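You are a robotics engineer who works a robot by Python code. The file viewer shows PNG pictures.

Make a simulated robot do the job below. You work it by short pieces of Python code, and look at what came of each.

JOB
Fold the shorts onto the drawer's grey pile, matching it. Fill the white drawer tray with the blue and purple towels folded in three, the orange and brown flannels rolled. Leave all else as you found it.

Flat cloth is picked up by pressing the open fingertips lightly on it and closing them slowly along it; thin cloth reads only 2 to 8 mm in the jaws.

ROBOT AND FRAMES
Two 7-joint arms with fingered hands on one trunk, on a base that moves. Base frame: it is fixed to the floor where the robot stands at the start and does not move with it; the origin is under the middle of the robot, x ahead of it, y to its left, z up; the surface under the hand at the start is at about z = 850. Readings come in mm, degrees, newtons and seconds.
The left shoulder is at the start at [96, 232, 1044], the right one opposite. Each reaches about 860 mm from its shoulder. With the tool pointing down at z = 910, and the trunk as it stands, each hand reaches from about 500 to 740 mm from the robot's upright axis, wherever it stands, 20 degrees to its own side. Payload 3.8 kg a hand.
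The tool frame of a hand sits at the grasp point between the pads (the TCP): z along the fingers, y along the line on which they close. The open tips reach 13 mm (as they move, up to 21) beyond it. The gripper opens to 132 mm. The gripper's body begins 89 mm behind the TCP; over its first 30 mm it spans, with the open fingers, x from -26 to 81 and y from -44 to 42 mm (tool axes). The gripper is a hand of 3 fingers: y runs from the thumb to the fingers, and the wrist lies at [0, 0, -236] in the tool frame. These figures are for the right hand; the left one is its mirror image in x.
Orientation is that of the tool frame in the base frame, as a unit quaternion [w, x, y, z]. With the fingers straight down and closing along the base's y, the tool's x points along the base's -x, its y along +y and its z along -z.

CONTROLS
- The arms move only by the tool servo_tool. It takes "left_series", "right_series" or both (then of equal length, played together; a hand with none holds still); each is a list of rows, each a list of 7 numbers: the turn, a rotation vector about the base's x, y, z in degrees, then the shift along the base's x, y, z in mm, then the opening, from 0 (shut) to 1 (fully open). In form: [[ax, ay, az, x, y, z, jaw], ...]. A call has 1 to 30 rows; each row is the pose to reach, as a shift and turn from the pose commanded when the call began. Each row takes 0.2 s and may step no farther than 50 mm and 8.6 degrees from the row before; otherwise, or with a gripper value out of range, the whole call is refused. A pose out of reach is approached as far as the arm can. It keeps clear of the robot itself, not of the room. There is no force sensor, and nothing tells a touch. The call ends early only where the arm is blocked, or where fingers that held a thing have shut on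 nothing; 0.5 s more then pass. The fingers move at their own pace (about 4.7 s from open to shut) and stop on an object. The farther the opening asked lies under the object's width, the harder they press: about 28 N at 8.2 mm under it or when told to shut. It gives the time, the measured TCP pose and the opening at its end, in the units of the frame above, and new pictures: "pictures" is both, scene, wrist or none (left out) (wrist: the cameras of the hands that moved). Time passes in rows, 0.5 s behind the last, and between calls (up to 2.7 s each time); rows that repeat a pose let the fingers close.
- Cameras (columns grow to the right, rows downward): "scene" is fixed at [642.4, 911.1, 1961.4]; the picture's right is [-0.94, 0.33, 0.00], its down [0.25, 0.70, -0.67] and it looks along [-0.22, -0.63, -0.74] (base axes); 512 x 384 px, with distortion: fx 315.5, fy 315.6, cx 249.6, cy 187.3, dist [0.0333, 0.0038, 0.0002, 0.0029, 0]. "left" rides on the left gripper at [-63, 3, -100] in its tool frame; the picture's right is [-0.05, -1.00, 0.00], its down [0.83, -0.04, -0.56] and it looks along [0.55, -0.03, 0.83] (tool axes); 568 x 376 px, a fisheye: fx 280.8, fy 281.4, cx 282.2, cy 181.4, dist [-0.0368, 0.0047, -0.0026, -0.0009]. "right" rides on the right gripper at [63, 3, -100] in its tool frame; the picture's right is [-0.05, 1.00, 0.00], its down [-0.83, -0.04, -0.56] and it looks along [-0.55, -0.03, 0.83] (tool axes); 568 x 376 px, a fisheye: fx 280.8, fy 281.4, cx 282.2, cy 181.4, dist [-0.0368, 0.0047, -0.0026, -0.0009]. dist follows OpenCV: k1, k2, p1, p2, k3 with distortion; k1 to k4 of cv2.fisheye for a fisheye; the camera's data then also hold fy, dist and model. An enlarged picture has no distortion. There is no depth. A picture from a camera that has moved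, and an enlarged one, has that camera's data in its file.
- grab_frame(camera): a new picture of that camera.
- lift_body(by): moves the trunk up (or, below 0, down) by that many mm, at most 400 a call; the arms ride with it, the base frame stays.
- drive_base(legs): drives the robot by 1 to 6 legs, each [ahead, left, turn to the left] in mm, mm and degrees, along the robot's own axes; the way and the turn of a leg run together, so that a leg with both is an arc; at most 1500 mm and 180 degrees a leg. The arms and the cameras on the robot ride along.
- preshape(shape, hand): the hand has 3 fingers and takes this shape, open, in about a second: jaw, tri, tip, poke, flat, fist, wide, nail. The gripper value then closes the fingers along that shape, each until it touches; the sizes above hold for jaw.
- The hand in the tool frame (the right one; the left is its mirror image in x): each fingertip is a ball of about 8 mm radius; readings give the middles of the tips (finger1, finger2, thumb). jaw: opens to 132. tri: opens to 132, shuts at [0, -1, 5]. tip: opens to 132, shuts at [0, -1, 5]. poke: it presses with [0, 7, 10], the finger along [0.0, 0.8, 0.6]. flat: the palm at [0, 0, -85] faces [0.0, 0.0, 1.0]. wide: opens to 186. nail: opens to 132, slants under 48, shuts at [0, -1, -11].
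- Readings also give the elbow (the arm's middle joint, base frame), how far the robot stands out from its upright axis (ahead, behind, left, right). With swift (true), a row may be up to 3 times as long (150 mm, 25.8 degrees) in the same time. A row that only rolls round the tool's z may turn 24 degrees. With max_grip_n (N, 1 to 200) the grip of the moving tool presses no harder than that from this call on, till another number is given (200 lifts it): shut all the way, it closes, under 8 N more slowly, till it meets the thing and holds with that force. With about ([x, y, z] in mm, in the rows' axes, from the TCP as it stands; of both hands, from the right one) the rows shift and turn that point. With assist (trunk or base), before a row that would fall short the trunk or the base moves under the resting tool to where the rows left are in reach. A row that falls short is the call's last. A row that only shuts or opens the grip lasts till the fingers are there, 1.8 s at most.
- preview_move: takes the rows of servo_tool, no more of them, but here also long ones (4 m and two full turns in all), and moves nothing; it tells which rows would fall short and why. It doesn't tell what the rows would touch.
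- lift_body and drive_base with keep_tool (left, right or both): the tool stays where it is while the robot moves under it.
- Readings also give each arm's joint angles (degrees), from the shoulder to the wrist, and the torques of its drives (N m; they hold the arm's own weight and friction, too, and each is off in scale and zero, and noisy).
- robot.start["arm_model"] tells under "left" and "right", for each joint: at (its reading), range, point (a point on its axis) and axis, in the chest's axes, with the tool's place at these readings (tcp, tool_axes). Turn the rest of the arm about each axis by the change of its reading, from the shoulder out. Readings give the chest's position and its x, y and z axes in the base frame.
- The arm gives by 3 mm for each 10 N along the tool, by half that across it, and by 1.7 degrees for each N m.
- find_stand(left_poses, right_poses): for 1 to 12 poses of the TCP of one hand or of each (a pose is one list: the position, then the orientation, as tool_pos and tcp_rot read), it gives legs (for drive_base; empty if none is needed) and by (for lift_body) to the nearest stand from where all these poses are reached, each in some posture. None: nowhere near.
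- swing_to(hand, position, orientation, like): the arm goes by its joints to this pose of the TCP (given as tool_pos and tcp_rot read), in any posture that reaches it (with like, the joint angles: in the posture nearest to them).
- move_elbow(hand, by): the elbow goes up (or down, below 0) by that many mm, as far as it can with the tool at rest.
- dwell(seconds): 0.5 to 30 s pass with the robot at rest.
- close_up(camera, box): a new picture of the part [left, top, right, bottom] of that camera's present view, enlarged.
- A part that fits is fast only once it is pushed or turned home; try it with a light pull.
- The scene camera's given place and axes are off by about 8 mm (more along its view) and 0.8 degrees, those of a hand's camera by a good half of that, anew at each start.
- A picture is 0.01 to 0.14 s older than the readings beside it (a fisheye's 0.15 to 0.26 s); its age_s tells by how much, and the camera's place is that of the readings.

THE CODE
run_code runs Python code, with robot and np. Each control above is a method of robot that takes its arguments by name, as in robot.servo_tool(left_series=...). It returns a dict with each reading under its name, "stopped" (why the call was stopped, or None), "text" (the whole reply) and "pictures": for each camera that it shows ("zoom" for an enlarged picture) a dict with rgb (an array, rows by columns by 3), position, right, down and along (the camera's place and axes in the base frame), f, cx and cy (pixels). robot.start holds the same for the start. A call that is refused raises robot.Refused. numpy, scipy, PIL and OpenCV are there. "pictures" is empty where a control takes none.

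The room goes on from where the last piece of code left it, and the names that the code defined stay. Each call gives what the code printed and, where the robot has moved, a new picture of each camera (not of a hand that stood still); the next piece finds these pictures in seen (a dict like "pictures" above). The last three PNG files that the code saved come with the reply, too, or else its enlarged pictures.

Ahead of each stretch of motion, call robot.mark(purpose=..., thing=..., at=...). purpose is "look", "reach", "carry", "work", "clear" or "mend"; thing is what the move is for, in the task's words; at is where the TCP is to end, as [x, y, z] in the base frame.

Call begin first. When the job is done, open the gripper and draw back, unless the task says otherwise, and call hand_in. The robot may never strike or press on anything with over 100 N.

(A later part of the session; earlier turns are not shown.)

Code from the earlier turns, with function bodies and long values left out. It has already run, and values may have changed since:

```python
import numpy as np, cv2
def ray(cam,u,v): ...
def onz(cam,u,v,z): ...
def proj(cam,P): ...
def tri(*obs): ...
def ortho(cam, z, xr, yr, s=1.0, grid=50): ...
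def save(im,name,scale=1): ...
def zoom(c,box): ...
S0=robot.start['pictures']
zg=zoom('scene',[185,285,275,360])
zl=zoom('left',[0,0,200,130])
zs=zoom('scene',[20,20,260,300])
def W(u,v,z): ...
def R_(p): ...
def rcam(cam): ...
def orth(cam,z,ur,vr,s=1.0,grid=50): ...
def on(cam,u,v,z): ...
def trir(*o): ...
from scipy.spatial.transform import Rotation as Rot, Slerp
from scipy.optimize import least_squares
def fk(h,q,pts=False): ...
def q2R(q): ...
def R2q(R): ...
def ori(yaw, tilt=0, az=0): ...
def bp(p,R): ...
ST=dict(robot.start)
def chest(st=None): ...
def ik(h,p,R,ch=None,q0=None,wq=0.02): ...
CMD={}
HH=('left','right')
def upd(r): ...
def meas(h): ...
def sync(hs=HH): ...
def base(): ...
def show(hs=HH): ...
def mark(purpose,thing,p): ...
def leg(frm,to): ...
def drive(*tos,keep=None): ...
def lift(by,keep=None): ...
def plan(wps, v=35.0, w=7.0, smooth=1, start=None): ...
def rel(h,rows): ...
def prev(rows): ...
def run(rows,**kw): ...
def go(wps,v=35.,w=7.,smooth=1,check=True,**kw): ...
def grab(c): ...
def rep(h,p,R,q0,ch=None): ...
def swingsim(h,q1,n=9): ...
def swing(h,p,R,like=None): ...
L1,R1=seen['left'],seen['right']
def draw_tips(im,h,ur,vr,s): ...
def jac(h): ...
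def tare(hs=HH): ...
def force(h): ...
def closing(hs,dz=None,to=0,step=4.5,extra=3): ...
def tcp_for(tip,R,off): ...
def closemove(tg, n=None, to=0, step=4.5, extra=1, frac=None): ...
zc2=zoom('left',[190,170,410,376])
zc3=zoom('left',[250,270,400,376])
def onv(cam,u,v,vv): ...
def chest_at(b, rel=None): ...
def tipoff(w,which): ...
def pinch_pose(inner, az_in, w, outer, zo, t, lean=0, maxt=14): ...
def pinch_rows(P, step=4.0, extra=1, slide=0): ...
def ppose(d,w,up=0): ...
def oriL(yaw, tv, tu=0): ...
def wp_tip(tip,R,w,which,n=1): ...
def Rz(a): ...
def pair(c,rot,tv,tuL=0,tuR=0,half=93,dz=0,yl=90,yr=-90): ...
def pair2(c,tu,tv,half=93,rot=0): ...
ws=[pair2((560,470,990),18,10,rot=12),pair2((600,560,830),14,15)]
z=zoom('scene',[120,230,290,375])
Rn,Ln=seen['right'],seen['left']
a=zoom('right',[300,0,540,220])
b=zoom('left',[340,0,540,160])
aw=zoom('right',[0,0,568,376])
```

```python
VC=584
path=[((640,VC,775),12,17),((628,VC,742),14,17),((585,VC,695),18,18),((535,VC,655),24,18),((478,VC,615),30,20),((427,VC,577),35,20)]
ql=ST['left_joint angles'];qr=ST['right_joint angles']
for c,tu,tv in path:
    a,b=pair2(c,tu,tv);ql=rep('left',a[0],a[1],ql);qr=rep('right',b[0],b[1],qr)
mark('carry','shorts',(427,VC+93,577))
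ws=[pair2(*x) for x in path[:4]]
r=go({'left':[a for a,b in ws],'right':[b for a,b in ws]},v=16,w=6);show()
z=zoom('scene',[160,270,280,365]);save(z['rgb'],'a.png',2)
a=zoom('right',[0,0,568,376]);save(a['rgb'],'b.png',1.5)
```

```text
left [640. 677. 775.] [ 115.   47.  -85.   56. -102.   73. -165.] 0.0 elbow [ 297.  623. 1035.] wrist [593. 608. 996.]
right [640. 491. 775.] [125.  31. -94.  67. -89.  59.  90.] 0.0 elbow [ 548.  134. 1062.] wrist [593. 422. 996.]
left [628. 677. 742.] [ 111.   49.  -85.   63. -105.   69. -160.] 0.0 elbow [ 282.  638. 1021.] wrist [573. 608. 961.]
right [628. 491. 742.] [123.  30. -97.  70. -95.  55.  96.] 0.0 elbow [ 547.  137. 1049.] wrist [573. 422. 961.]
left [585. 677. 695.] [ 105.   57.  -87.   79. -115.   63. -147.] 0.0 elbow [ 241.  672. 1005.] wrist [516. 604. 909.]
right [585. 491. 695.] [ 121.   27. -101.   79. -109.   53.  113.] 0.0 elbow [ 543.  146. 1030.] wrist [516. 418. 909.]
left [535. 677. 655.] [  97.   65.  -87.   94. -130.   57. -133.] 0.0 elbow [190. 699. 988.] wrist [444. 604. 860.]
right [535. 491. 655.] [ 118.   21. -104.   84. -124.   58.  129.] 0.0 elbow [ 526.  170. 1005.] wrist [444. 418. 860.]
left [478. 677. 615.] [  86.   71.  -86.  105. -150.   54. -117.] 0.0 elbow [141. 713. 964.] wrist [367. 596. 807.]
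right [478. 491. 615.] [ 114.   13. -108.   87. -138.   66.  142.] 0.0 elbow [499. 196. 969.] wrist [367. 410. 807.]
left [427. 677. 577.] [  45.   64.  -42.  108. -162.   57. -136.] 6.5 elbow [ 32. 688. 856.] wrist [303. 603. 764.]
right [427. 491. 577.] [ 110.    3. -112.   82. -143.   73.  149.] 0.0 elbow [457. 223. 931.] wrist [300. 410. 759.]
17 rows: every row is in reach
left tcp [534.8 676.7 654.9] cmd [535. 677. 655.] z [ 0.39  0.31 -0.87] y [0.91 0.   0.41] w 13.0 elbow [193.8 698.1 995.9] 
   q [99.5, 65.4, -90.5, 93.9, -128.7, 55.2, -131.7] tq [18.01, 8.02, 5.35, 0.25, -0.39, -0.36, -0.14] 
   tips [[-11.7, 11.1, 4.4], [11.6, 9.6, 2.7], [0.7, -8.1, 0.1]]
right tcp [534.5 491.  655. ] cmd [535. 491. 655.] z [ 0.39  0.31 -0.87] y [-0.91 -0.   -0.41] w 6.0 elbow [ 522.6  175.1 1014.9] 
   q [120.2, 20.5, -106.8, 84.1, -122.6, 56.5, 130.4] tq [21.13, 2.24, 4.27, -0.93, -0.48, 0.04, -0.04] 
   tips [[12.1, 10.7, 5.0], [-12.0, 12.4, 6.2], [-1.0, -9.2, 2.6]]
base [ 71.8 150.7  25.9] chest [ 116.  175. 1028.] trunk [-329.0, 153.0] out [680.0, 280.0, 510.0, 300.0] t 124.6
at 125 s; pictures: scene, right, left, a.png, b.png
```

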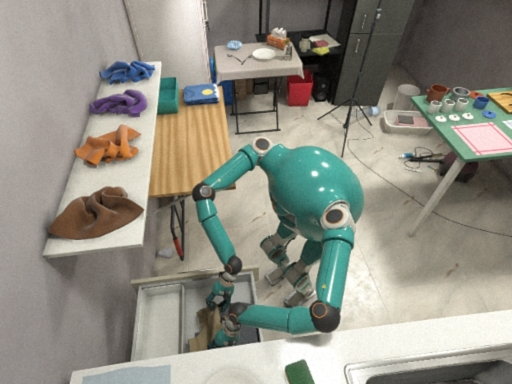

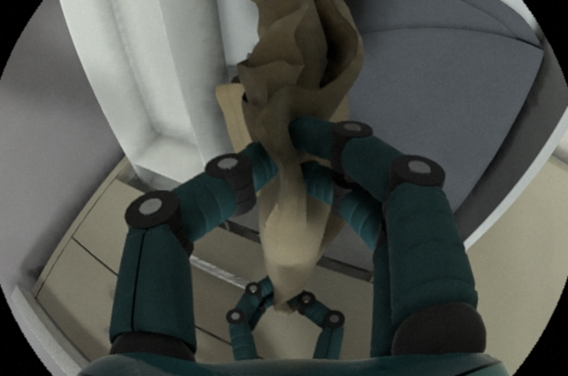

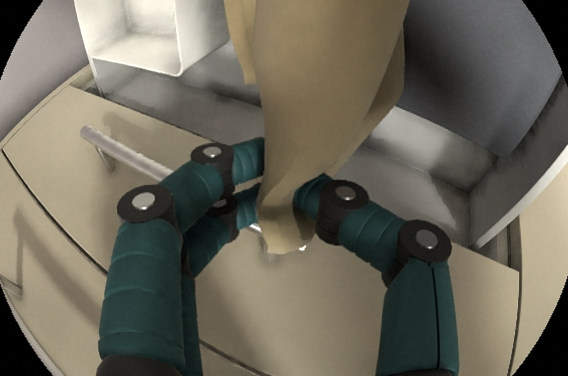

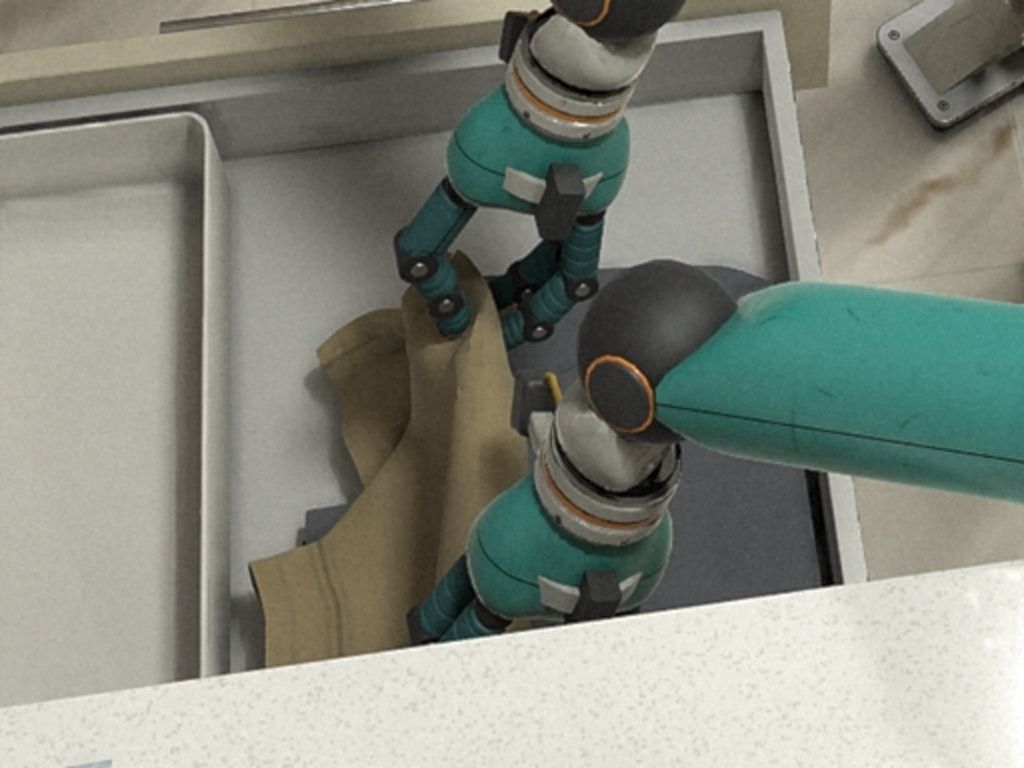

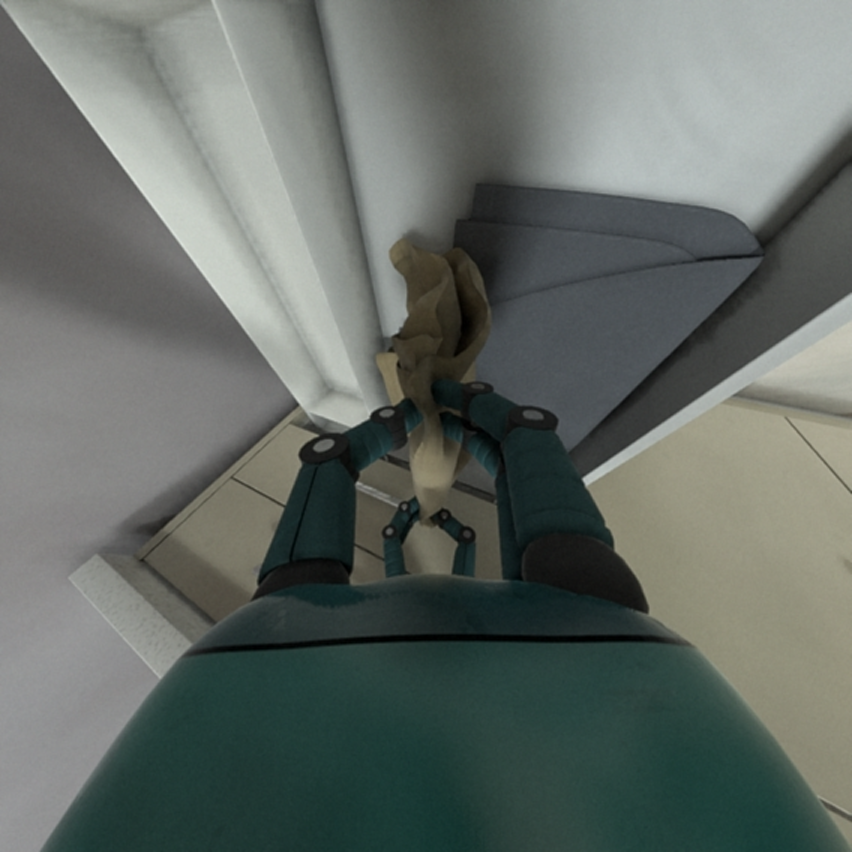

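```python
ch=chest_at((0,118,28));ql=ST['left_joint angles'];qr=ST['right_joint angles']
VC=578
path=[((535,584,655),24,18),((478,580,617),29,19),((424,VC,579),33,19)]
for c,tu,tv in path:
    a,b=pair2(c,tu,tv);ql=rep('left',a[0],a[1],ql,ch);qr=rep('right',b[0],b[1],qr,ch)
drive((0,118,28),keep='both')
ws=[pair2(*x) for x in path[1:]]
r=go({'left':[a for a,b in ws],'right':[b for a,b in ws]},v=16,w=6);show()
z=zoom('scene',[160,270,280,365]);save(z['rgb'],'a.png',2);save(orth(z,500,(320,720),(330,680),1.5),'c.png')
a=zoom('right',[200,0,568,300]);b=zoom('left',[100,0,468,300]);save(np.hstack([a['rgb'],b['rgb']]),'b.png',1.2)
```

```text
left [535. 677. 655.] [ 102.   51.  -88.   67. -118.   51. -150.] 0.0 elbow [168. 627. 974.] wrist [444. 604. 860.]
right [535. 491. 655.] [ 117.   21. -105.   67. -115.   50.  114.] 0.0 elbow [ 453.  154. 1000.] wrist [444. 418. 860.]
left [478. 673. 617.] [  93.   59.  -86.   83. -136.   48. -133.] 0.0 elbow [114. 657. 955.] wrist [370. 596. 812.]
right [478. 487. 617.] [ 115.   16. -108.   74. -130.   56.  131.] 0.0 elbow [436. 168. 975.] wrist [370. 410. 812.]
left [424. 671. 579.] [  82.   64.  -84.   92. -153.   45. -120.] 0.0 elbow [ 65. 670. 932.] wrist [302. 594. 766.]
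right [424. 485. 579.] [ 111.    8. -111.   74. -138.   62.  140.] 0.0 elbow [405. 190. 943.] wrist [302. 408. 766.]
10 rows: every row is in reach
left tcp [423.6 671.3 578.6] cmd [424. 671. 579.] z [ 0.51  0.32 -0.8 ] y [0.84 0.   0.54] w 13.0 elbow [ 71.9 670.  941. ] 
   q [84.9, 64.5, -87.9, 91.5, -152.7, 43.9, -117.8] tq [15.72, 9.9, 4.75, 1.2, -0.43, -0.21, -0.07] 
   tips [[-11.7, 11.1, 4.4], [11.6, 9.6, 2.7], [0.7, -8.1, 0.1]]
right tcp [424.3 485.4 578.9] cmd [424. 485. 579.] z [ 0.52  0.33 -0.79] y [-0.84  0.   -0.55] w 6.0 elbow [402.2 192.9 947.1] 
   q [111.4, 7.4, -112.4, 73.2, -137.1, 61.4, 141.6] tq [19.82, 1.03, 3.97, 0.21, -0.44, 0.38, -0.05] 
   tips [[12.1, 10.7, 5.0], [-12.0, 12.4, 6.2], [-1.0, -9.2, 2.6]]
base [ -2.5 119.5  28. ] chest [  44.  144. 1030.] trunk [-329.0, 152.0] out [670.0, 280.0, 530.0, 310.0] t 130.3
at 130 s; pictures: scene, right, left, a.png, c.png, b.png
```

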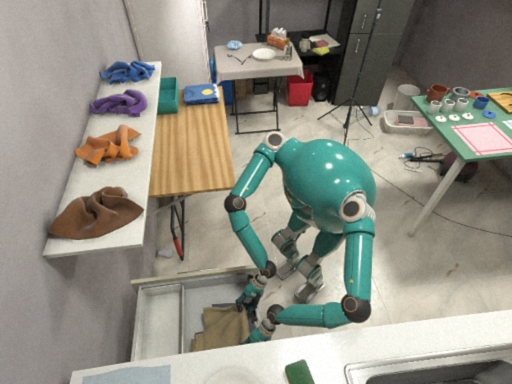

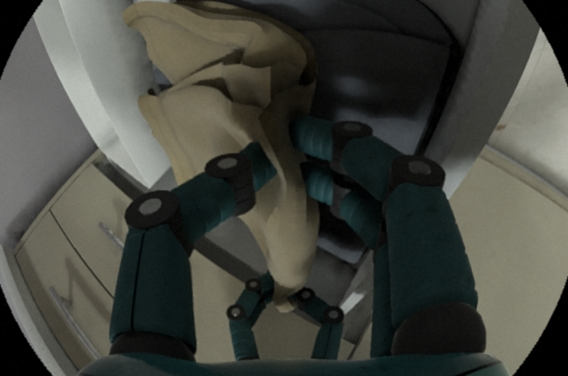

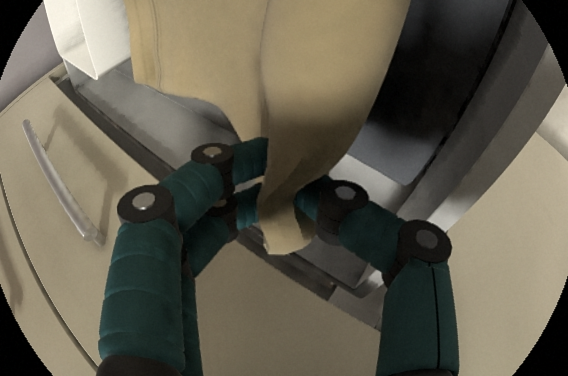

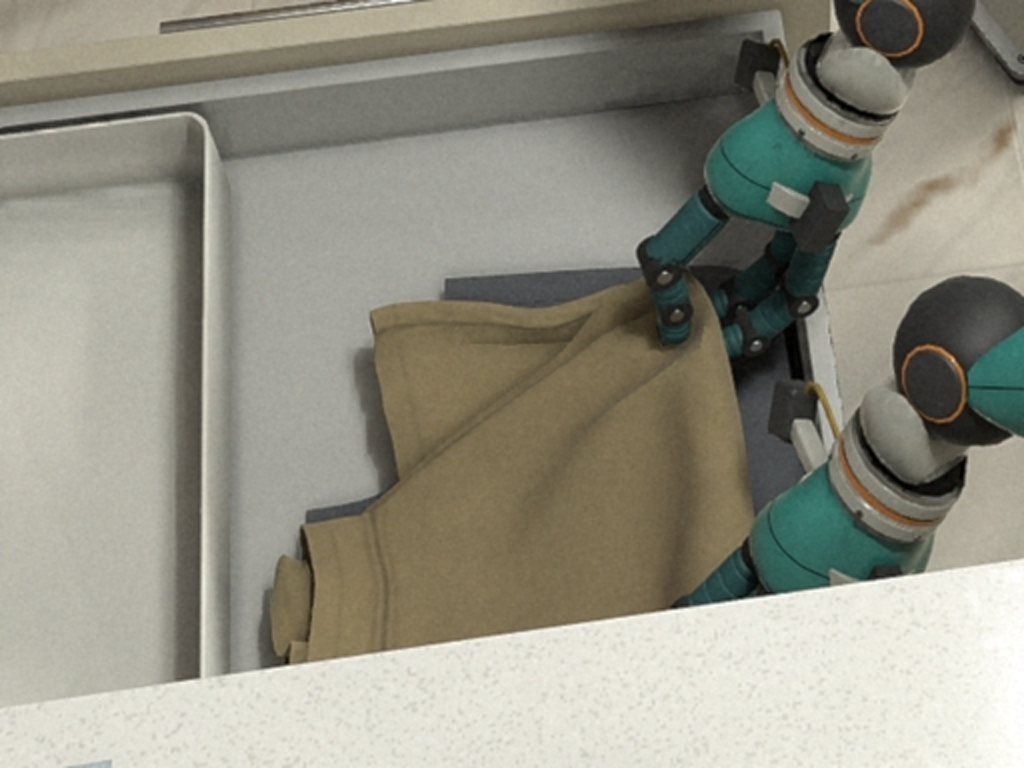

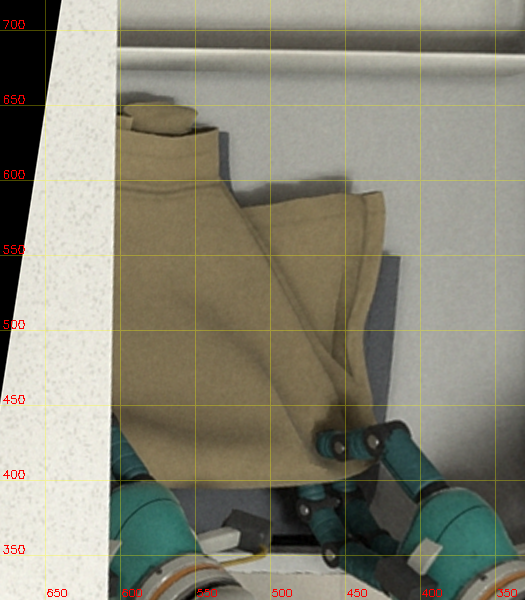

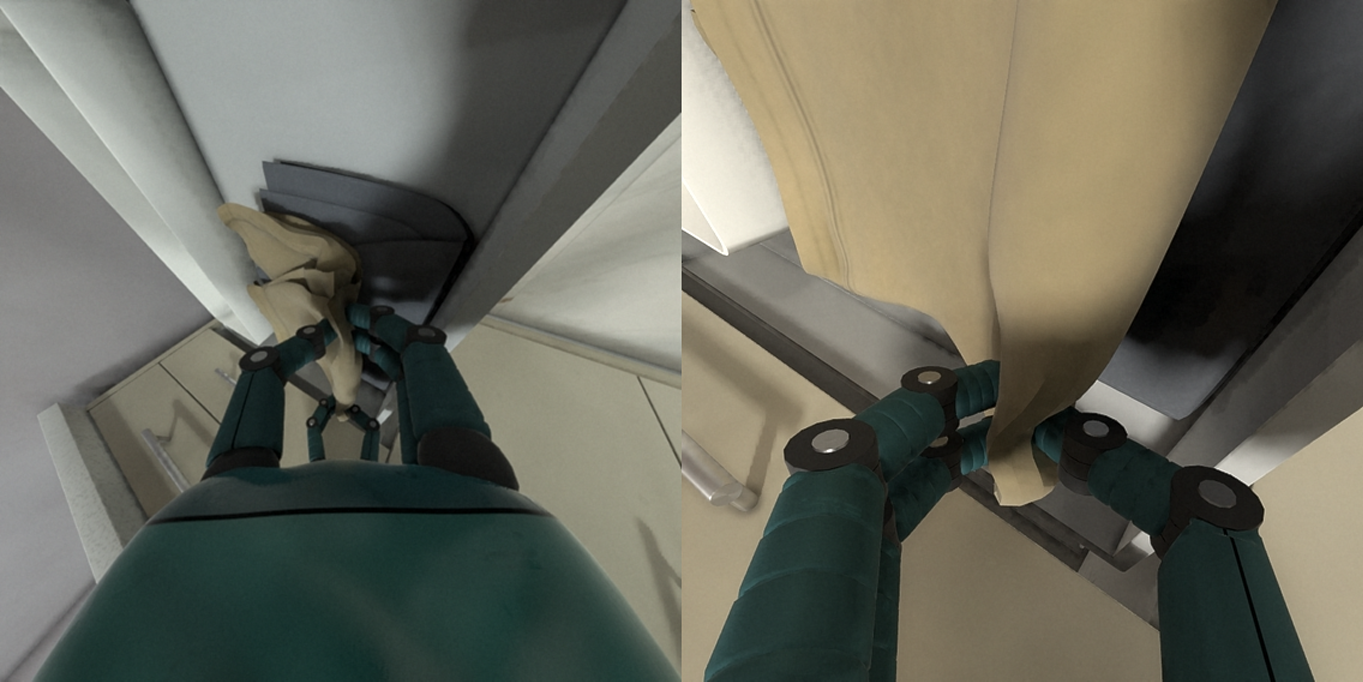

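```python
mark('clear','shorts',(400,600,700))
w={}
for h in HH:
    p,R,j=CMD[h]
    w[h]=[(p+[-3,0,3],None,None,1),(p+[-2,0,5],None,32,4),(p+[-22,-8,22],None,36,3),(p+[-35,-25,60],None,40,3)]
r=go(w,v=16);show()
z=zoom('scene',[160,270,280,365]);save(z['rgb'],'a.png',2);save(orth(z,505,(320,720),(330,680),1.5),'c.png')
a=zoom('right',[200,0,568,300]);b=zoom('left',[100,0,468,300]);save(np.hstack([a['rgb'],b['rgb']]),'b.png',1.2)
```

```text
11 rows: every row is in reach
left tcp [388.7 646.3 638.3] cmd [389. 646. 639.] z [ 0.51  0.32 -0.8 ] y [0.84 0.   0.54] w 40.2 elbow [ 39.2 687.  979. ] 
   q [87.0, 73.7, -86.1, 109.3, -151.6, 53.0, -116.0] tq [15.07, 8.25, 4.77, 1.18, -0.34, -0.29, -0.05] 
   tips [[-11.6, 27.3, 3.8], [11.2, 27.1, 5.3], [0.3, -28.8, 3.8]]
right tcp [388.8 459.8 638.9] cmd [389. 460. 639.] z [ 0.52  0.33 -0.79] y [-0.84  0.   -0.55] w 40.0 elbow [421.4 187.5 992.8] 
   q [118.4, 12.3, -109.3, 91.1, -135.3, 71.1, 147.7] tq [18.96, 1.93, 4.48, -0.26, -0.38, 0.41, -0.16] 
   tips [[11.7, 28.0, 4.7], [-11.6, 27.6, 4.4], [0.3, -29.2, 4.0]]
base [ -2.5 119.5  28. ] chest [  44.  144. 1029.] trunk [-329.0, 152.0] out [640.0, 280.0, 560.0, 310.0] t 133.0
at 133 s; pictures: scene, right, left, a.png, c.png, b.png
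```

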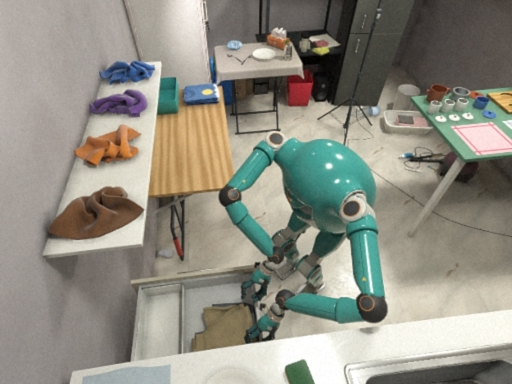

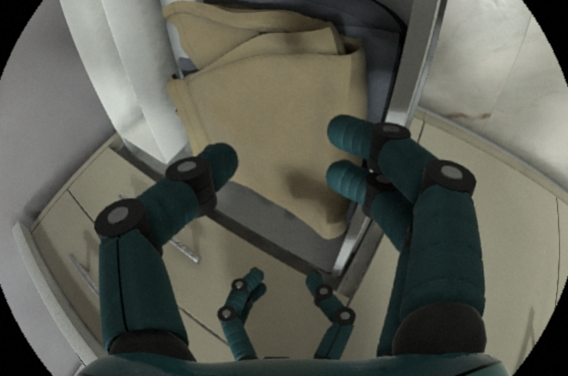

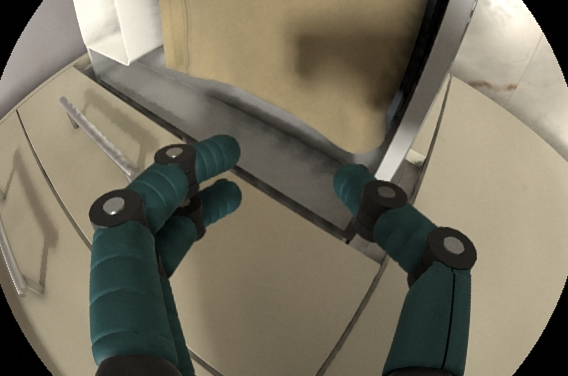

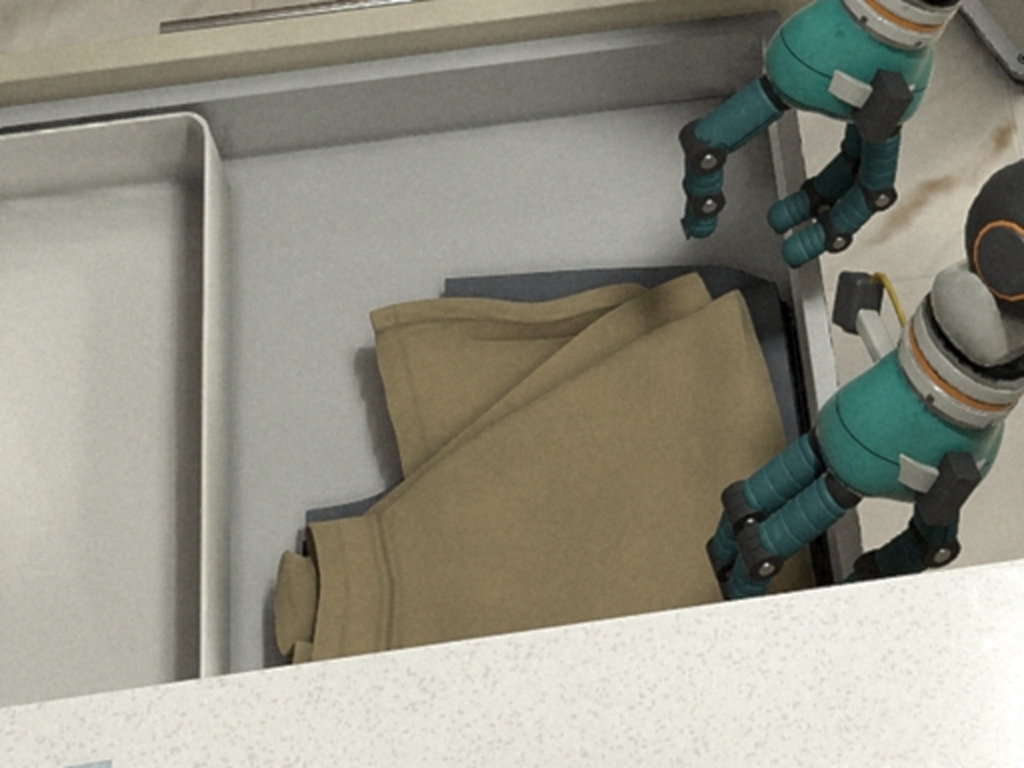

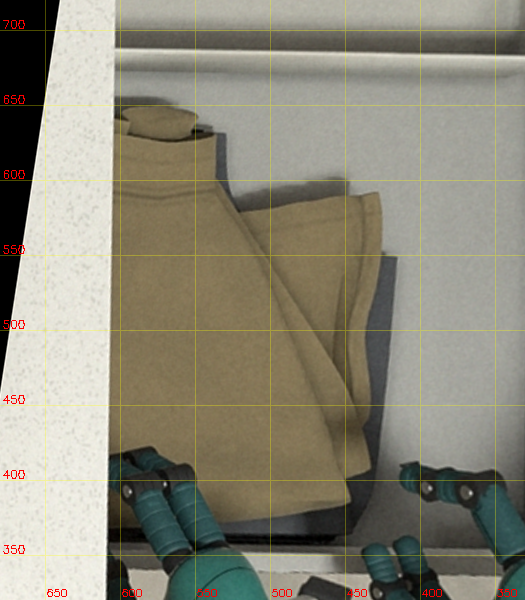

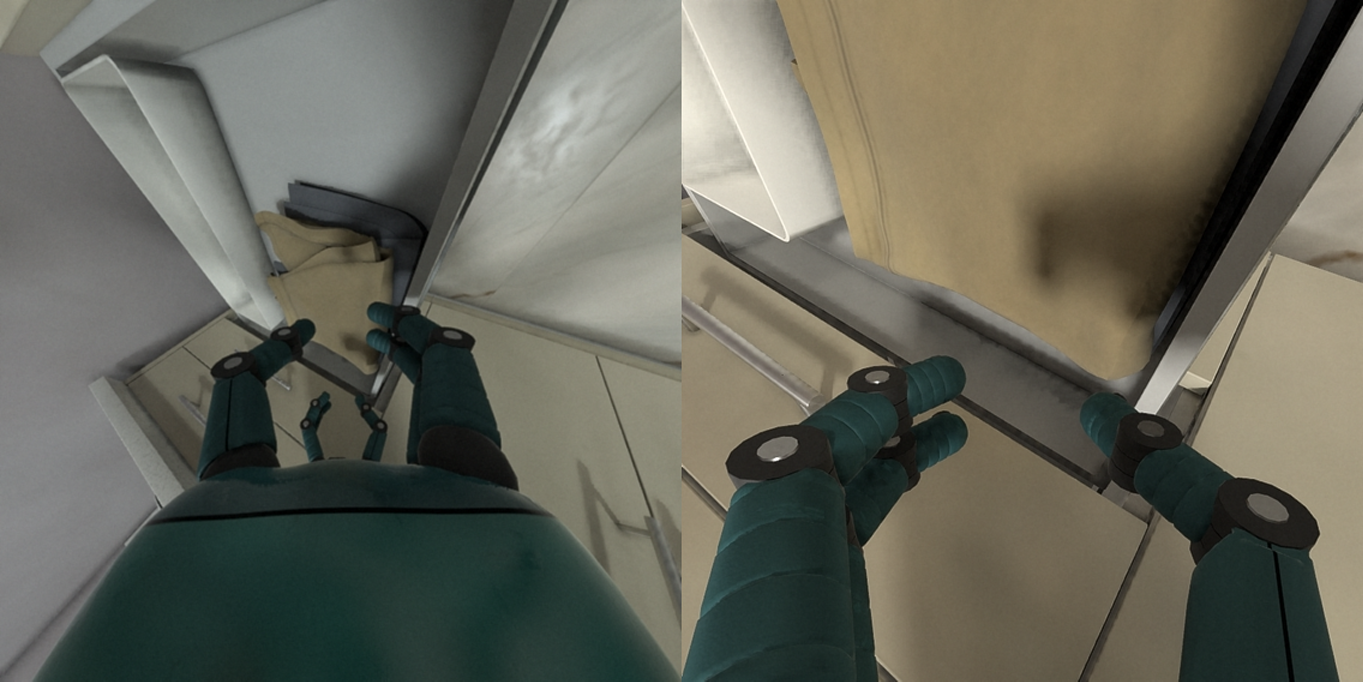

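```python
zw=zoom('right',[200,0,420,260]);SH_DONE=z
def rb(p,R,b=None):
    b=base() if b is None else b
    return Rz(b[2])@np.array(p,float)+np.r_[b[:2],0],Rz(b[2])@R
mark('reach','blue towel',(620,-450,1330))
l1=((440,560,860),oriL(40,15,30),50);r1=((470,350,880),oriL(-130,15,30),50)
l2=rb((540,110,1180),ori(90,50))+(60,);r2=rb((540,-120,1180),ori(-90,50))+(60,)
r=go({'left':[l1,l2],'right':[r1,r2]},v=42,w=8)
if r and not r.get('bad'):
    drive((60,-430,0));lift(150)
show()
```

```text
17 rows: every row is in reach
left tcp [ 606.5 -327.3 1325.4] cmd [ 606.5 -327.3 1325.4] z [ 0.76  0.   -0.65] y [0. 1. 0.] w 59.5 elbow [ 347.2  -69.8 1349.9] 
   q [115.2, 55.3, -57.0, 98.3, -108.0, 96.5, -25.0] tq [17.2, 4.39, 5.13, -1.08, -0.47, -0.44, -0.02] 
   tips [[-12.2, 37.1, 5.3], [11.8, 37.3, 5.8], [-0.8, -39.2, 4.2]]
right tcp [ 607.3 -557.6 1326.2] cmd [ 607.3 -557.6 1326.2] z [ 0.76 -0.   -0.65] y [-0.01 -1.   -0.  ] w 60.0 elbow [ 338.4 -815.4 1356.9] 
   q [116.9, 58.0, -60.2, 99.3, -106.4, 94.2, -24.2] tq [17.57, 2.47, 4.84, -2.13, -0.62, -0.31, 0.0] 
   tips [[11.8, 38.7, 5.1], [-11.8, 38.6, 5.3], [0.0, -38.6, 3.6]]
base [ 6.62e+01 -4.39e+02  2.00e-01] chest [  50. -438. 1183.] trunk [-480.0, 2.0] out [570.0, 280.0, 440.0, 450.0] t 144.9
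at 145 s; pictures: scene, right, left, 221_zoom.png
```

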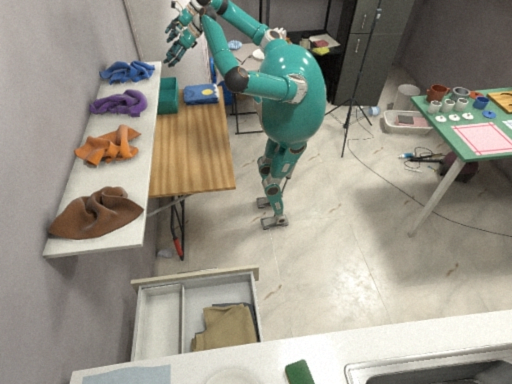

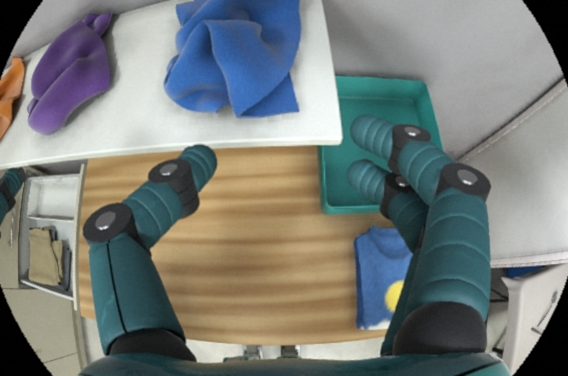

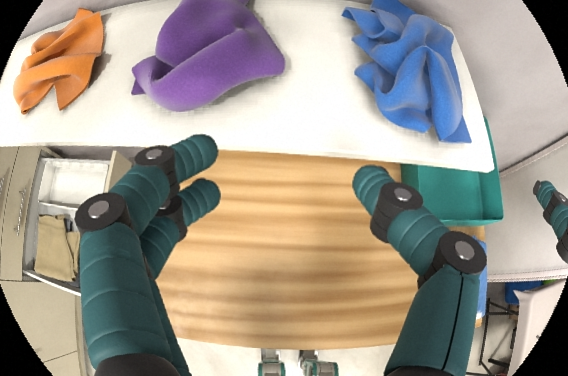

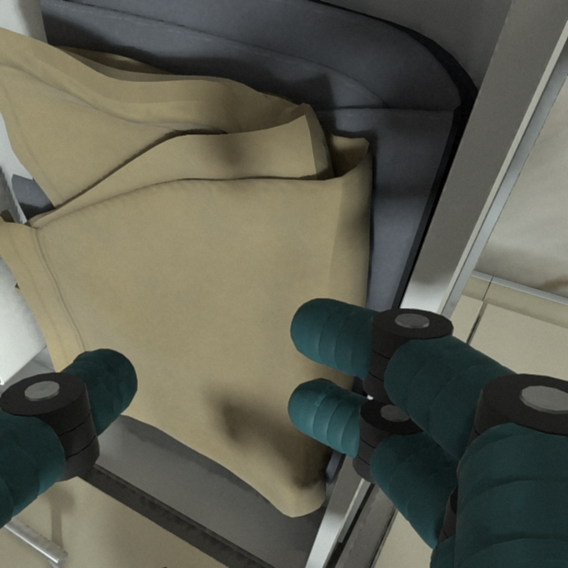

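```python
Rn,Ln,Sn=seen['right'],seen['left'],seen['scene']
br=zoom('right',[150,0,330,130]);bl=zoom('left',[330,0,500,160]);bs=zoom('scene',[96,52,166,92])
for c in (br,bl): print(c['f'],c['cx'],c['cy'])
save(br['rgb'],'a.png',1.6);save(bl['rgb'],'b.png',1.6);save(bs['rgb'],'c.png',2)
print('shelf corner',trir((Rn,341,140),(Ln,493,170)),trir((Rn,341,140),(zs,240,56.5)),trir((Ln,493,170),(zs,240,56.5)))
print('towel corner',trir((Rn,298,111),(Ln,471,141)))
```

```text
681.0 428.1 640.4
485.9 -84.0 573.3
shelf corner (array([ 680.3, -614.3, 1174.6]), array([8.5, 8.5])) (array([ 681.3, -614. , 1176.9]), array([6.6, 6.6])) (array([ 673.5, -611.7, 1174. ]), array([2., 2.]))
towel corner (array([ 712.8, -571.8, 1182.8]), array([7.5, 7.5]))
at 145 s; pictures: a.png, b.png, c.png
```

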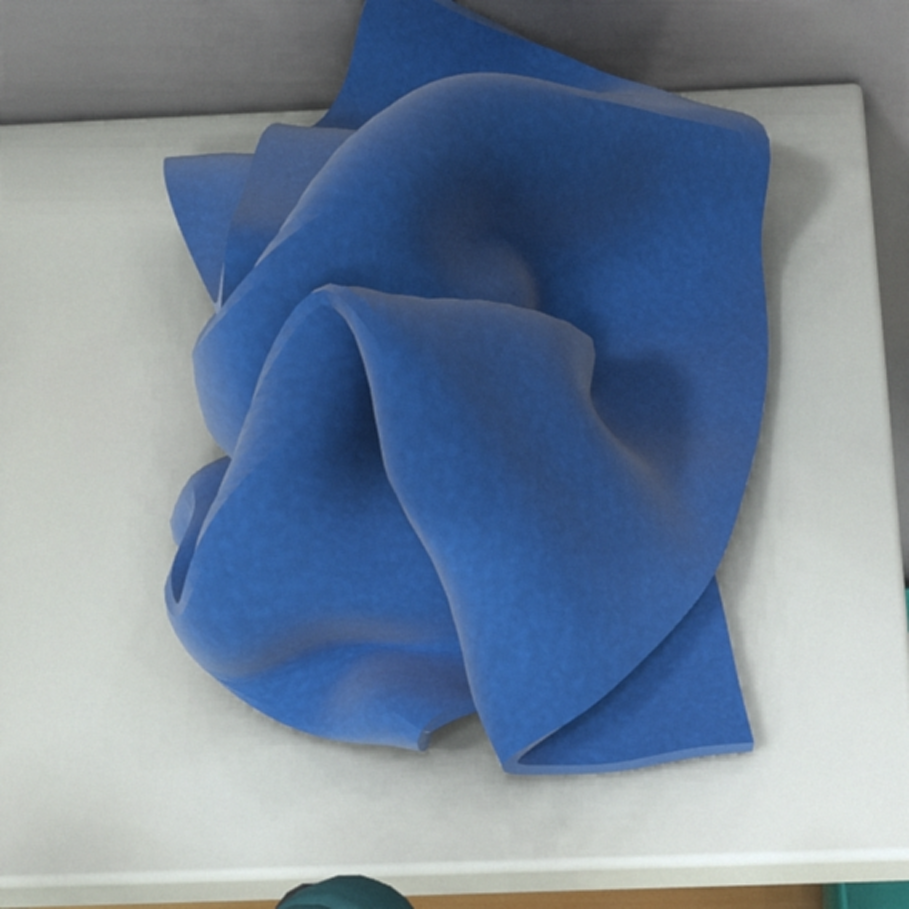

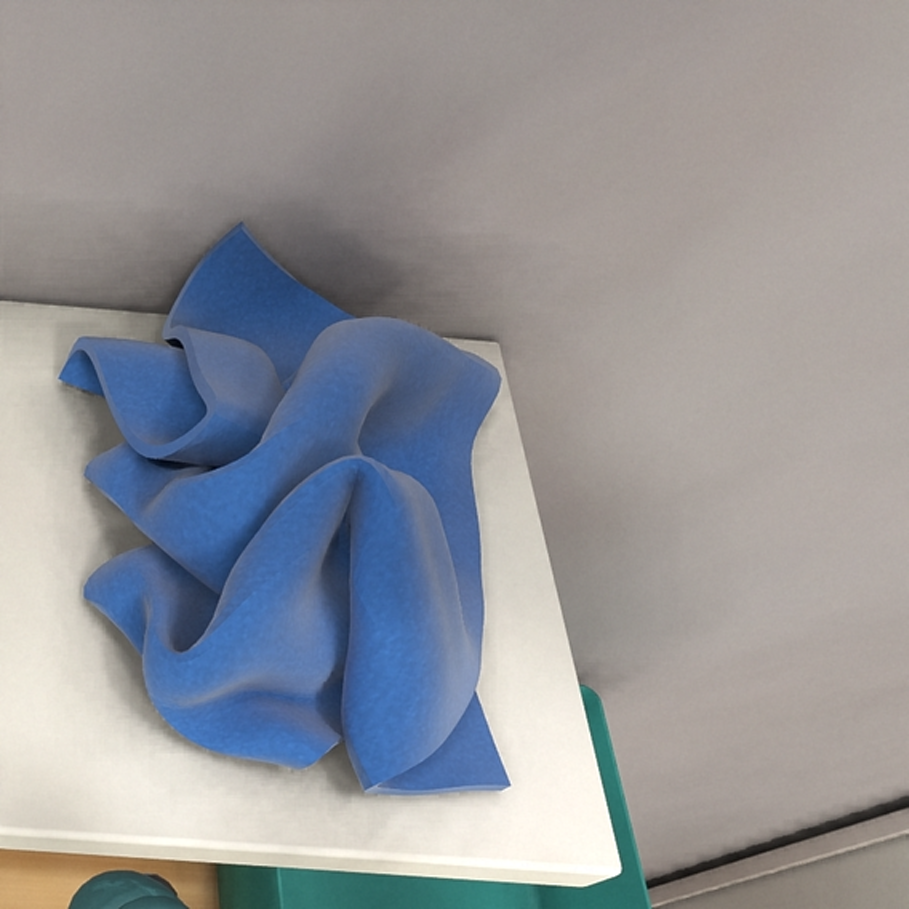

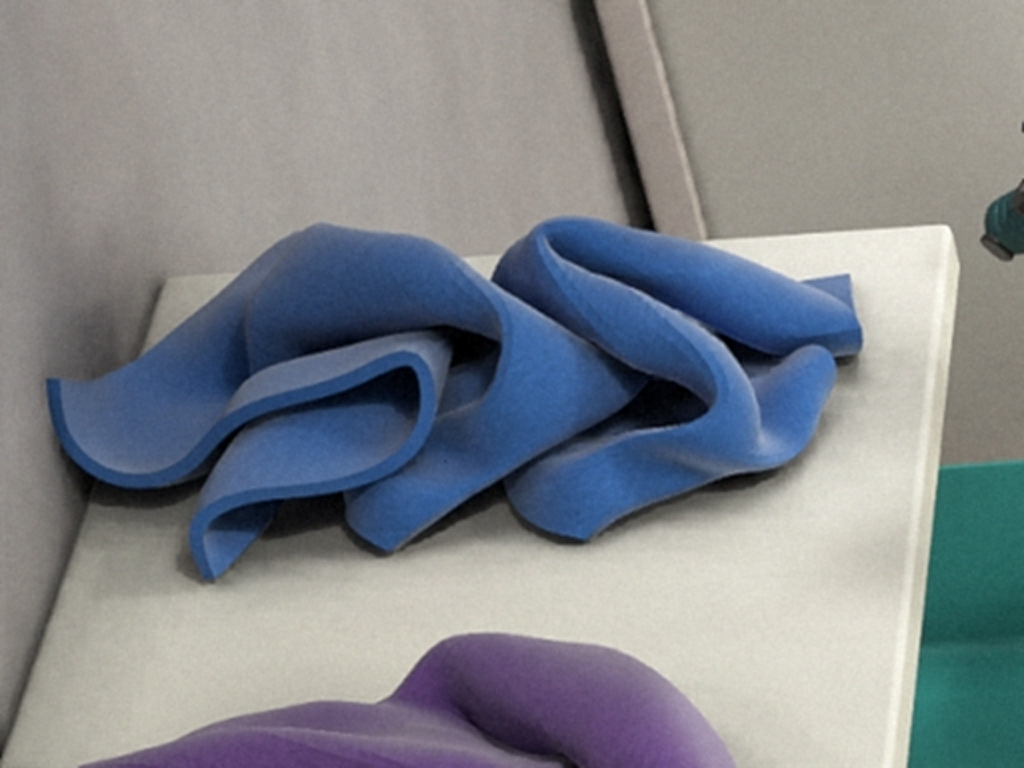

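```python
print('A',trir((br,752/1.6,742/1.6),(bl,510/1.6,786/1.6)),trir((br,752/1.6,742/1.6),(bs,425,137)),trir((bl,510/1.6,786/1.6),(bs,425,137)))
print('A on z',on(br,752/1.6,742/1.6,1181),on(bl,510/1.6,786/1.6,1181),on(bs,425,137,1181))
print('B',trir((bl,242/1.6,222/1.6),(bs,25,190)),'C',trir((bl,60/1.6,378/1.6),(bs,106,290)))
print('fold',on(br,512/1.6,765/1.6,1188),on(br,718/1.6,572/1.6,1183))
P={'right':dict(inner=(728,-541),az_in=90,outer='fingers',zo=1184,t=5,lean=12,slide=0.1,wend=8)}
p,R,_=ppose(P['right'],40)
for b in ((66,-439,0),(120,-400,0)):
    rep('right',p,R,ST['right_joint angles'],chest_at(b))
print(ik('right',p,R)[2].round())
```

```text
A (array([ 711.4, -572.7, 1184.1]), array([8.8, 8.8])) (array([ 713.8, -572.5, 1185.2]), array([6.1, 6.1])) (array([ 706.9, -574.3, 1179.1]), array([2.6, 2.6]))
A on z [ 723.4 -573.6 1181. ] [ 703.1 -570.8 1181. ] [ 709. -574. 1181.]
B (array([ 949.9, -482. , 1208. ]), array([2.1, 2.1])) C (array([ 900.5, -411.5, 1173.7]), array([2.2, 2.2]))
fold [ 716.5 -510.8 1188. ] [ 775.9 -567.1 1183. ]
right [ 728. -570. 1194.] [116.  23. -65.  11. -93.  97. -76.] 5.7 elbow [ 393. -631. 1318.] wrist [ 670. -592. 1421.]
right [ 728. -570. 1194.] [107.  44. -59.  55. -91. 102. -56.] 0.0 elbow [ 442. -724. 1298.] wrist [ 679. -591. 1424.]
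[[  71. -612. 1180.]
 [  93. -672. 1206.]
 [ 184. -669. 1238.]
 [ 394. -631. 1318.]
 [ 488. -638. 1349.]
 [ 671. -592. 1422.]
 [ 684. -587. 1368.]]
at 145 s; pictures: none, as the robot has not moved
```

```python
ims=[];CAL={}
for h in HH:
    c=zoom(h,[170,100,400,230]);CAL[h]=c
    p=np.array(ST[h+'_tool_pos']);R=q2R(ST[h+'_tcp_rot']);im=cv2.resize(c['rgb'],None,fx=1.2,fy=1.2)
    im=(255*(im/255.)**0.7).astype(np.uint8)
    for t in ST[h+'_fingertips']:
        X=p+R@np.array(t);uv=proj(c,X)[0]*1.2;d=(X-c['position'])@c['along'];rr=c['f']*8/d*1.2
        cv2.circle(im,(int(uv[0]),int(uv[1])),int(rr),(255,0,0),1);print(h,t,uv.round(),round(rr,1),c['f'])
    ims.append(im)
save(np.hstack(ims),'a.png')
```

```text
left [-12.2, 37.1, 5.3] [ 94. 264.] 52.1 627.6
left [11.8, 37.3, 5.8] [111. 391.] 46.5 627.6
left [-0.8, -39.2, 4.2] [571. 353.] 48.8 627.6
right [11.8, 38.7, 5.1] [584. 276.] 52.3 627.6
right [-11.8, 38.6, 5.3] [565. 402.] 46.9 627.6
right [0.0, -38.6, 3.6] [ 99. 369.] 49.1 627.6
at 145 s; pictures: a.png
```

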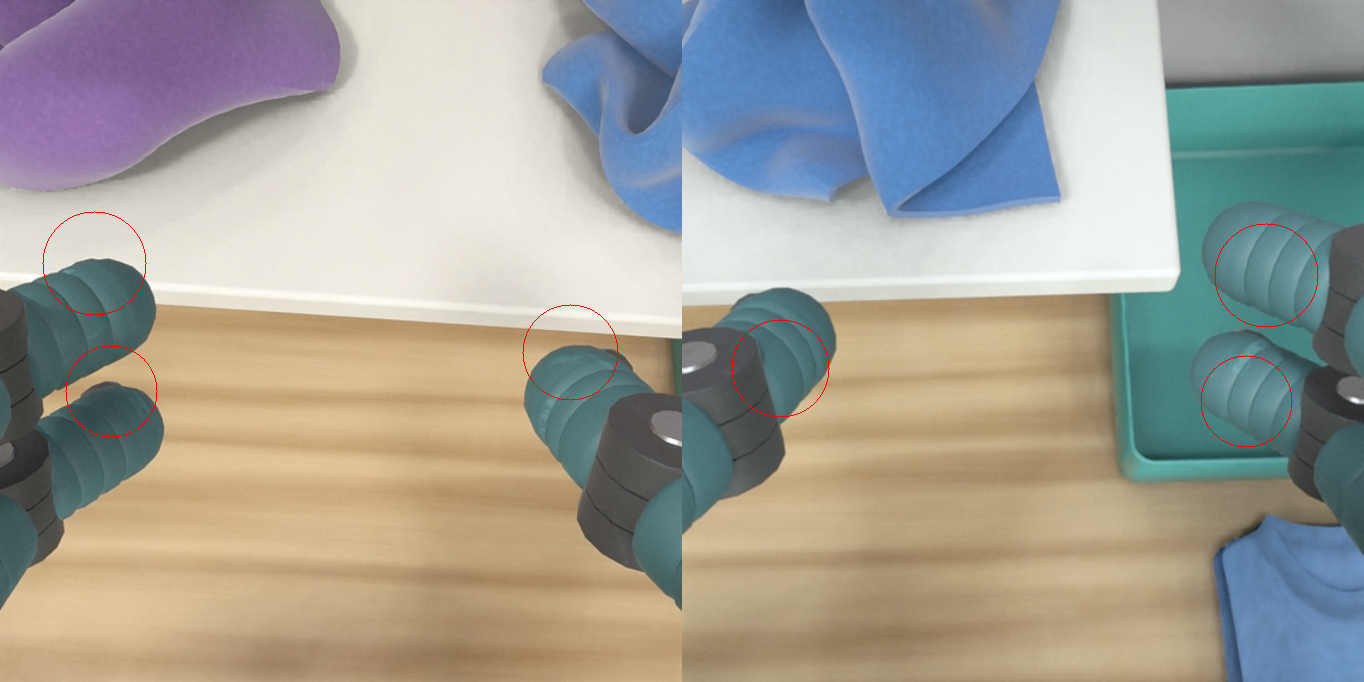

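```python
zT=zoom('scene',[140,100,240,200])
feats={
 'tc':[('left',L1,120,146),('left',S0['left'],298,149),('scene',zT,862/2,666/2)],
 'hem':[('left',L1,219,184),('left',S0['left'],355,184)],
 'wc':[('right',R1,352,143),('right',S0['right'],118,63)],
 'wn':[('right',R1,284,143),('right',S0['right'],155,62)],
 'p1':[('scene',zg,74,246),('left',zl,434/1.5,284/1.5)],
 'p2':[('scene',zg,371,101),('left',zl,597/1.5,680/1.5)],
 'p3':[('scene',zg,148.5,120.5),('left',zl,579/1.5,445/1.5)],
 'h1':[('left',zc2,236/1.5,383/1.5),('left',zc3,297/1.5,625/1.5)],
 'pwf':[('left',zc2,336/1.5,302/1.5),('left',zc3,480/1.5,437/1.5),('left',zl,148/1.5,180/1.5)],
 'sc':[('right',CAL['right'],496/1.2,272/1.2),('left',bl,620/1.6,868/1.6),('scene',bs,947/2,228/2)],
 'sb':[('right',br,859/1.6,85/1.6),('left',bl,497/1.6,342/1.6),('scene',bs,163/2,277/2)],
 'A':[('right',br,752/1.6,742/1.6),('left',bl,510/1.6,786/1.6),('scene',bs,425,137),('right',CAL['right'],378/1.2,196/1.2)],
 'B':[('left',bl,242/1.6,222/1.6),('scene',bs,25,190)],
 'C':[('left',bl,60/1.6,378/1.6),('scene',bs,106,290)]}
tipobs=[]
for h,uvs in (('left',[(102,311),(115,430),(574,396)]),('right',[(574,254),(556,379),(101,338)])):
    p=np.array(ST[h+'_tool_pos']);R=q2R(ST[h+'_tcp_rot'])
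    for t,uv in zip(ST[h+'_fingertips'],uvs): tipobs.append((h,CAL[h],uv[0]/1.2,uv[1]/1.2,p+R@np.array(t)))
def fix(cam,x):
    A=np.stack([cam['right'],cam['down'],cam['along']],1);c=dict(cam)
    c['position']=np.array(cam['position'])+A@x[:3];B=A@Rot.from_rotvec(np.radians(x[3:])).as_matrix()
    c['right'],c['down'],c['along']=B[:,0],B[:,1],B[:,2];c['fixed']=True;return c
names=['left','right','scene'];fk_=list(feats)
def resid(x,verbose=False):
    X={n:x[6*i:6*i+6] for i,n in enumerate(names)};out=[]
    for i,n in enumerate(names): out+=list(X[n]/(np.array([5,5,5,.6,.6,.6]) if n!='scene' else np.array([8,8,12,.8,.8,.8])))
    for h,c,u,v,Pt in tipobs:
        c=fix(c,X[h]);d=ray(c,u,v);e=Pt-c['position'];out+=list((e-d*(e@d))/0.7)
    for k in fk_:
        obs=[(fix(c,X[n]),u,v) for n,c,u,v in feats[k]]
        A=np.zeros((3,3));b=np.zeros(3)
        ds=[ray(*o) for o in obs]
        for o,d in zip(obs,ds): M=np.eye(3)-np.outer(d,d);A+=M;b+=M@o[0]['position']
        p=np.linalg.solve(A,b);rs=[]
        for o,d in zip(obs,ds): e=p-o[0]['position'];e=e-d*(e@d);out+=list(e/2.0);rs.append(round(np.linalg.norm(e),1))
        if verbose: print(k,R_(p),rs)
    return np.array(out)
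s=least_squares(resid,np.zeros(18));resid(s.x,True)
COR={n:s.x[6*i:6*i+6] for i,n in enumerate(names)};print({n:v.round(2) for n,v in COR.items()})
def zoom(c,box): return fix(robot.close_up(camera=c,box=box)['pictures']['zoom'],COR[c])
def grab(c): return fix(robot.grab_frame(camera=c)['pictures'][c],COR[c])
```

```text
tc [382.4  11.  850.2] [np.float64(2.4), np.float64(1.1), np.float64(1.3)]
hem [359.8 -60.8 853.8] [np.float64(1.1), np.float64(1.1)]
wc [ 469.5 -545.5  861.4] [np.float64(1.7), np.float64(1.7)]
wn [ 469.6 -504.3  858.7] [np.float64(2.1), np.float64(2.1)]
p1 [632.4 521.8 501.4] [np.float64(0.6), np.float64(0.6)]
p2 [364.4 438.1 505.5] [np.float64(1.7), np.float64(1.7)]
p3 [563.9 424.5 499.8] [np.float64(0.6), np.float64(0.6)]
h1 [710.8 705.1 660.6] [np.float64(0.5), np.float64(0.5)]
pwf [631.5 718.9 497.5] [np.float64(1.4), np.float64(0.7), np.float64(2.0)]
sc [ 684.3 -614.5 1174.7] [np.float64(0.3), np.float64(0.6), np.float64(0.3)]
sb [ 949.3 -616.  1175.2] [np.float64(2.8), np.float64(3.0), np.float64(0.3)]
A [ 713.8 -571.  1182.1] [np.float64(0.8), np.float64(1.2), np.float64(0.5), np.float64(0.6)]
B [ 952.2 -475.5 1211. ] [np.float64(0.6), np.float64(0.6)]
C [ 903.5 -407.  1176.2] [np.float64(0.6), np.float64(0.6)]
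{'left': array([-1.04, -7.75, -0.64, -0.29,  0.1 , -0.65]), 'right': array([ 2.42,  1.76, -3.4 , -1.21, -0.85, -0.43]), 'scene': array([-3.17, -0.7 ,  9.5 ,  0.1 , -0.07, -0.21])}
at 145 s; pictures: 232_zoom.png
```

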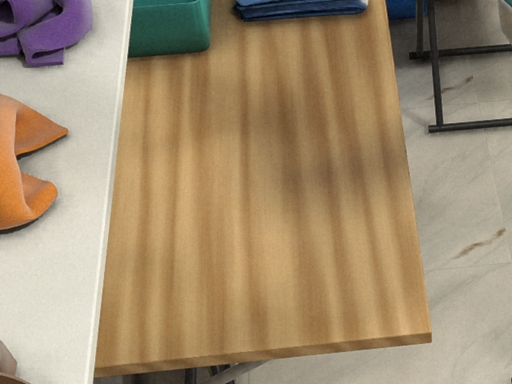

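```python
P={'right':dict(inner=(731,-537),az_in=90,outer='fingers',zo=1184,t=6,lean=12,slide=0.1,wend=8,maxt=14)}
mark('reach','blue towel',ppose(P['right'],34)[0])
drive((120,-400,0))
r=go({'right':[ppose(P['right'],34,35)],'left':[((560,-130,1290),ori(90,55,-25),70)]},v=25);show()
a=zoom('right',[170,40,400,230]);ur=(660,820);vr=(-640,-460)
save(np.hstack([cv2.resize(a['rgb'],(640,640)),draw_tips(orth(a,1181,ur,vr,4,20),'right',ur,vr,4)]),'a.png')
```

```text
8 rows: every row is in reach
left tcp [ 561.5 -130.3 1289.4] cmd [ 560. -130. 1290.] z [ 0.74 -0.34 -0.57] y [ 0.16  0.93 -0.34] w 68.8 elbow [ 188.   140.2 1303. ] 
   q [81.0, 105.4, -34.4, 122.0, -76.1, 60.3, -39.0] tq [9.58, 5.13, 4.43, -2.66, -0.3, -0.69, -0.08] 
   tips [[-11.7, 43.3, 5.2], [11.7, 41.8, 4.7], [-0.5, -43.9, 3.9]]
right tcp [ 732.7 -563.2 1227.9] cmd [ 730.8 -563.3 1229. ] z [ 0.2   0.12 -0.97] y [ 0.03 -0.99 -0.12] w 33.8 elbow [ 437.7 -695.8 1324.9] 
   q [112.8, 41.0, -62.4, 43.2, -87.6, 102.7, -61.3] tq [21.95, 3.26, 3.25, 0.77, -0.08, -0.48, -0.01] 
   tips [[12.0, 25.4, 5.4], [-12.4, 24.6, 5.0], [-0.6, -25.1, 4.4]]
base [ 117.9 -402.     0. ] chest [ 102. -400. 1183.] trunk [-480.0, 1.0] out [670.0, 280.0, 610.0, 370.0] t 148.7
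at 149 s; pictures: scene, right, left, a.png
```

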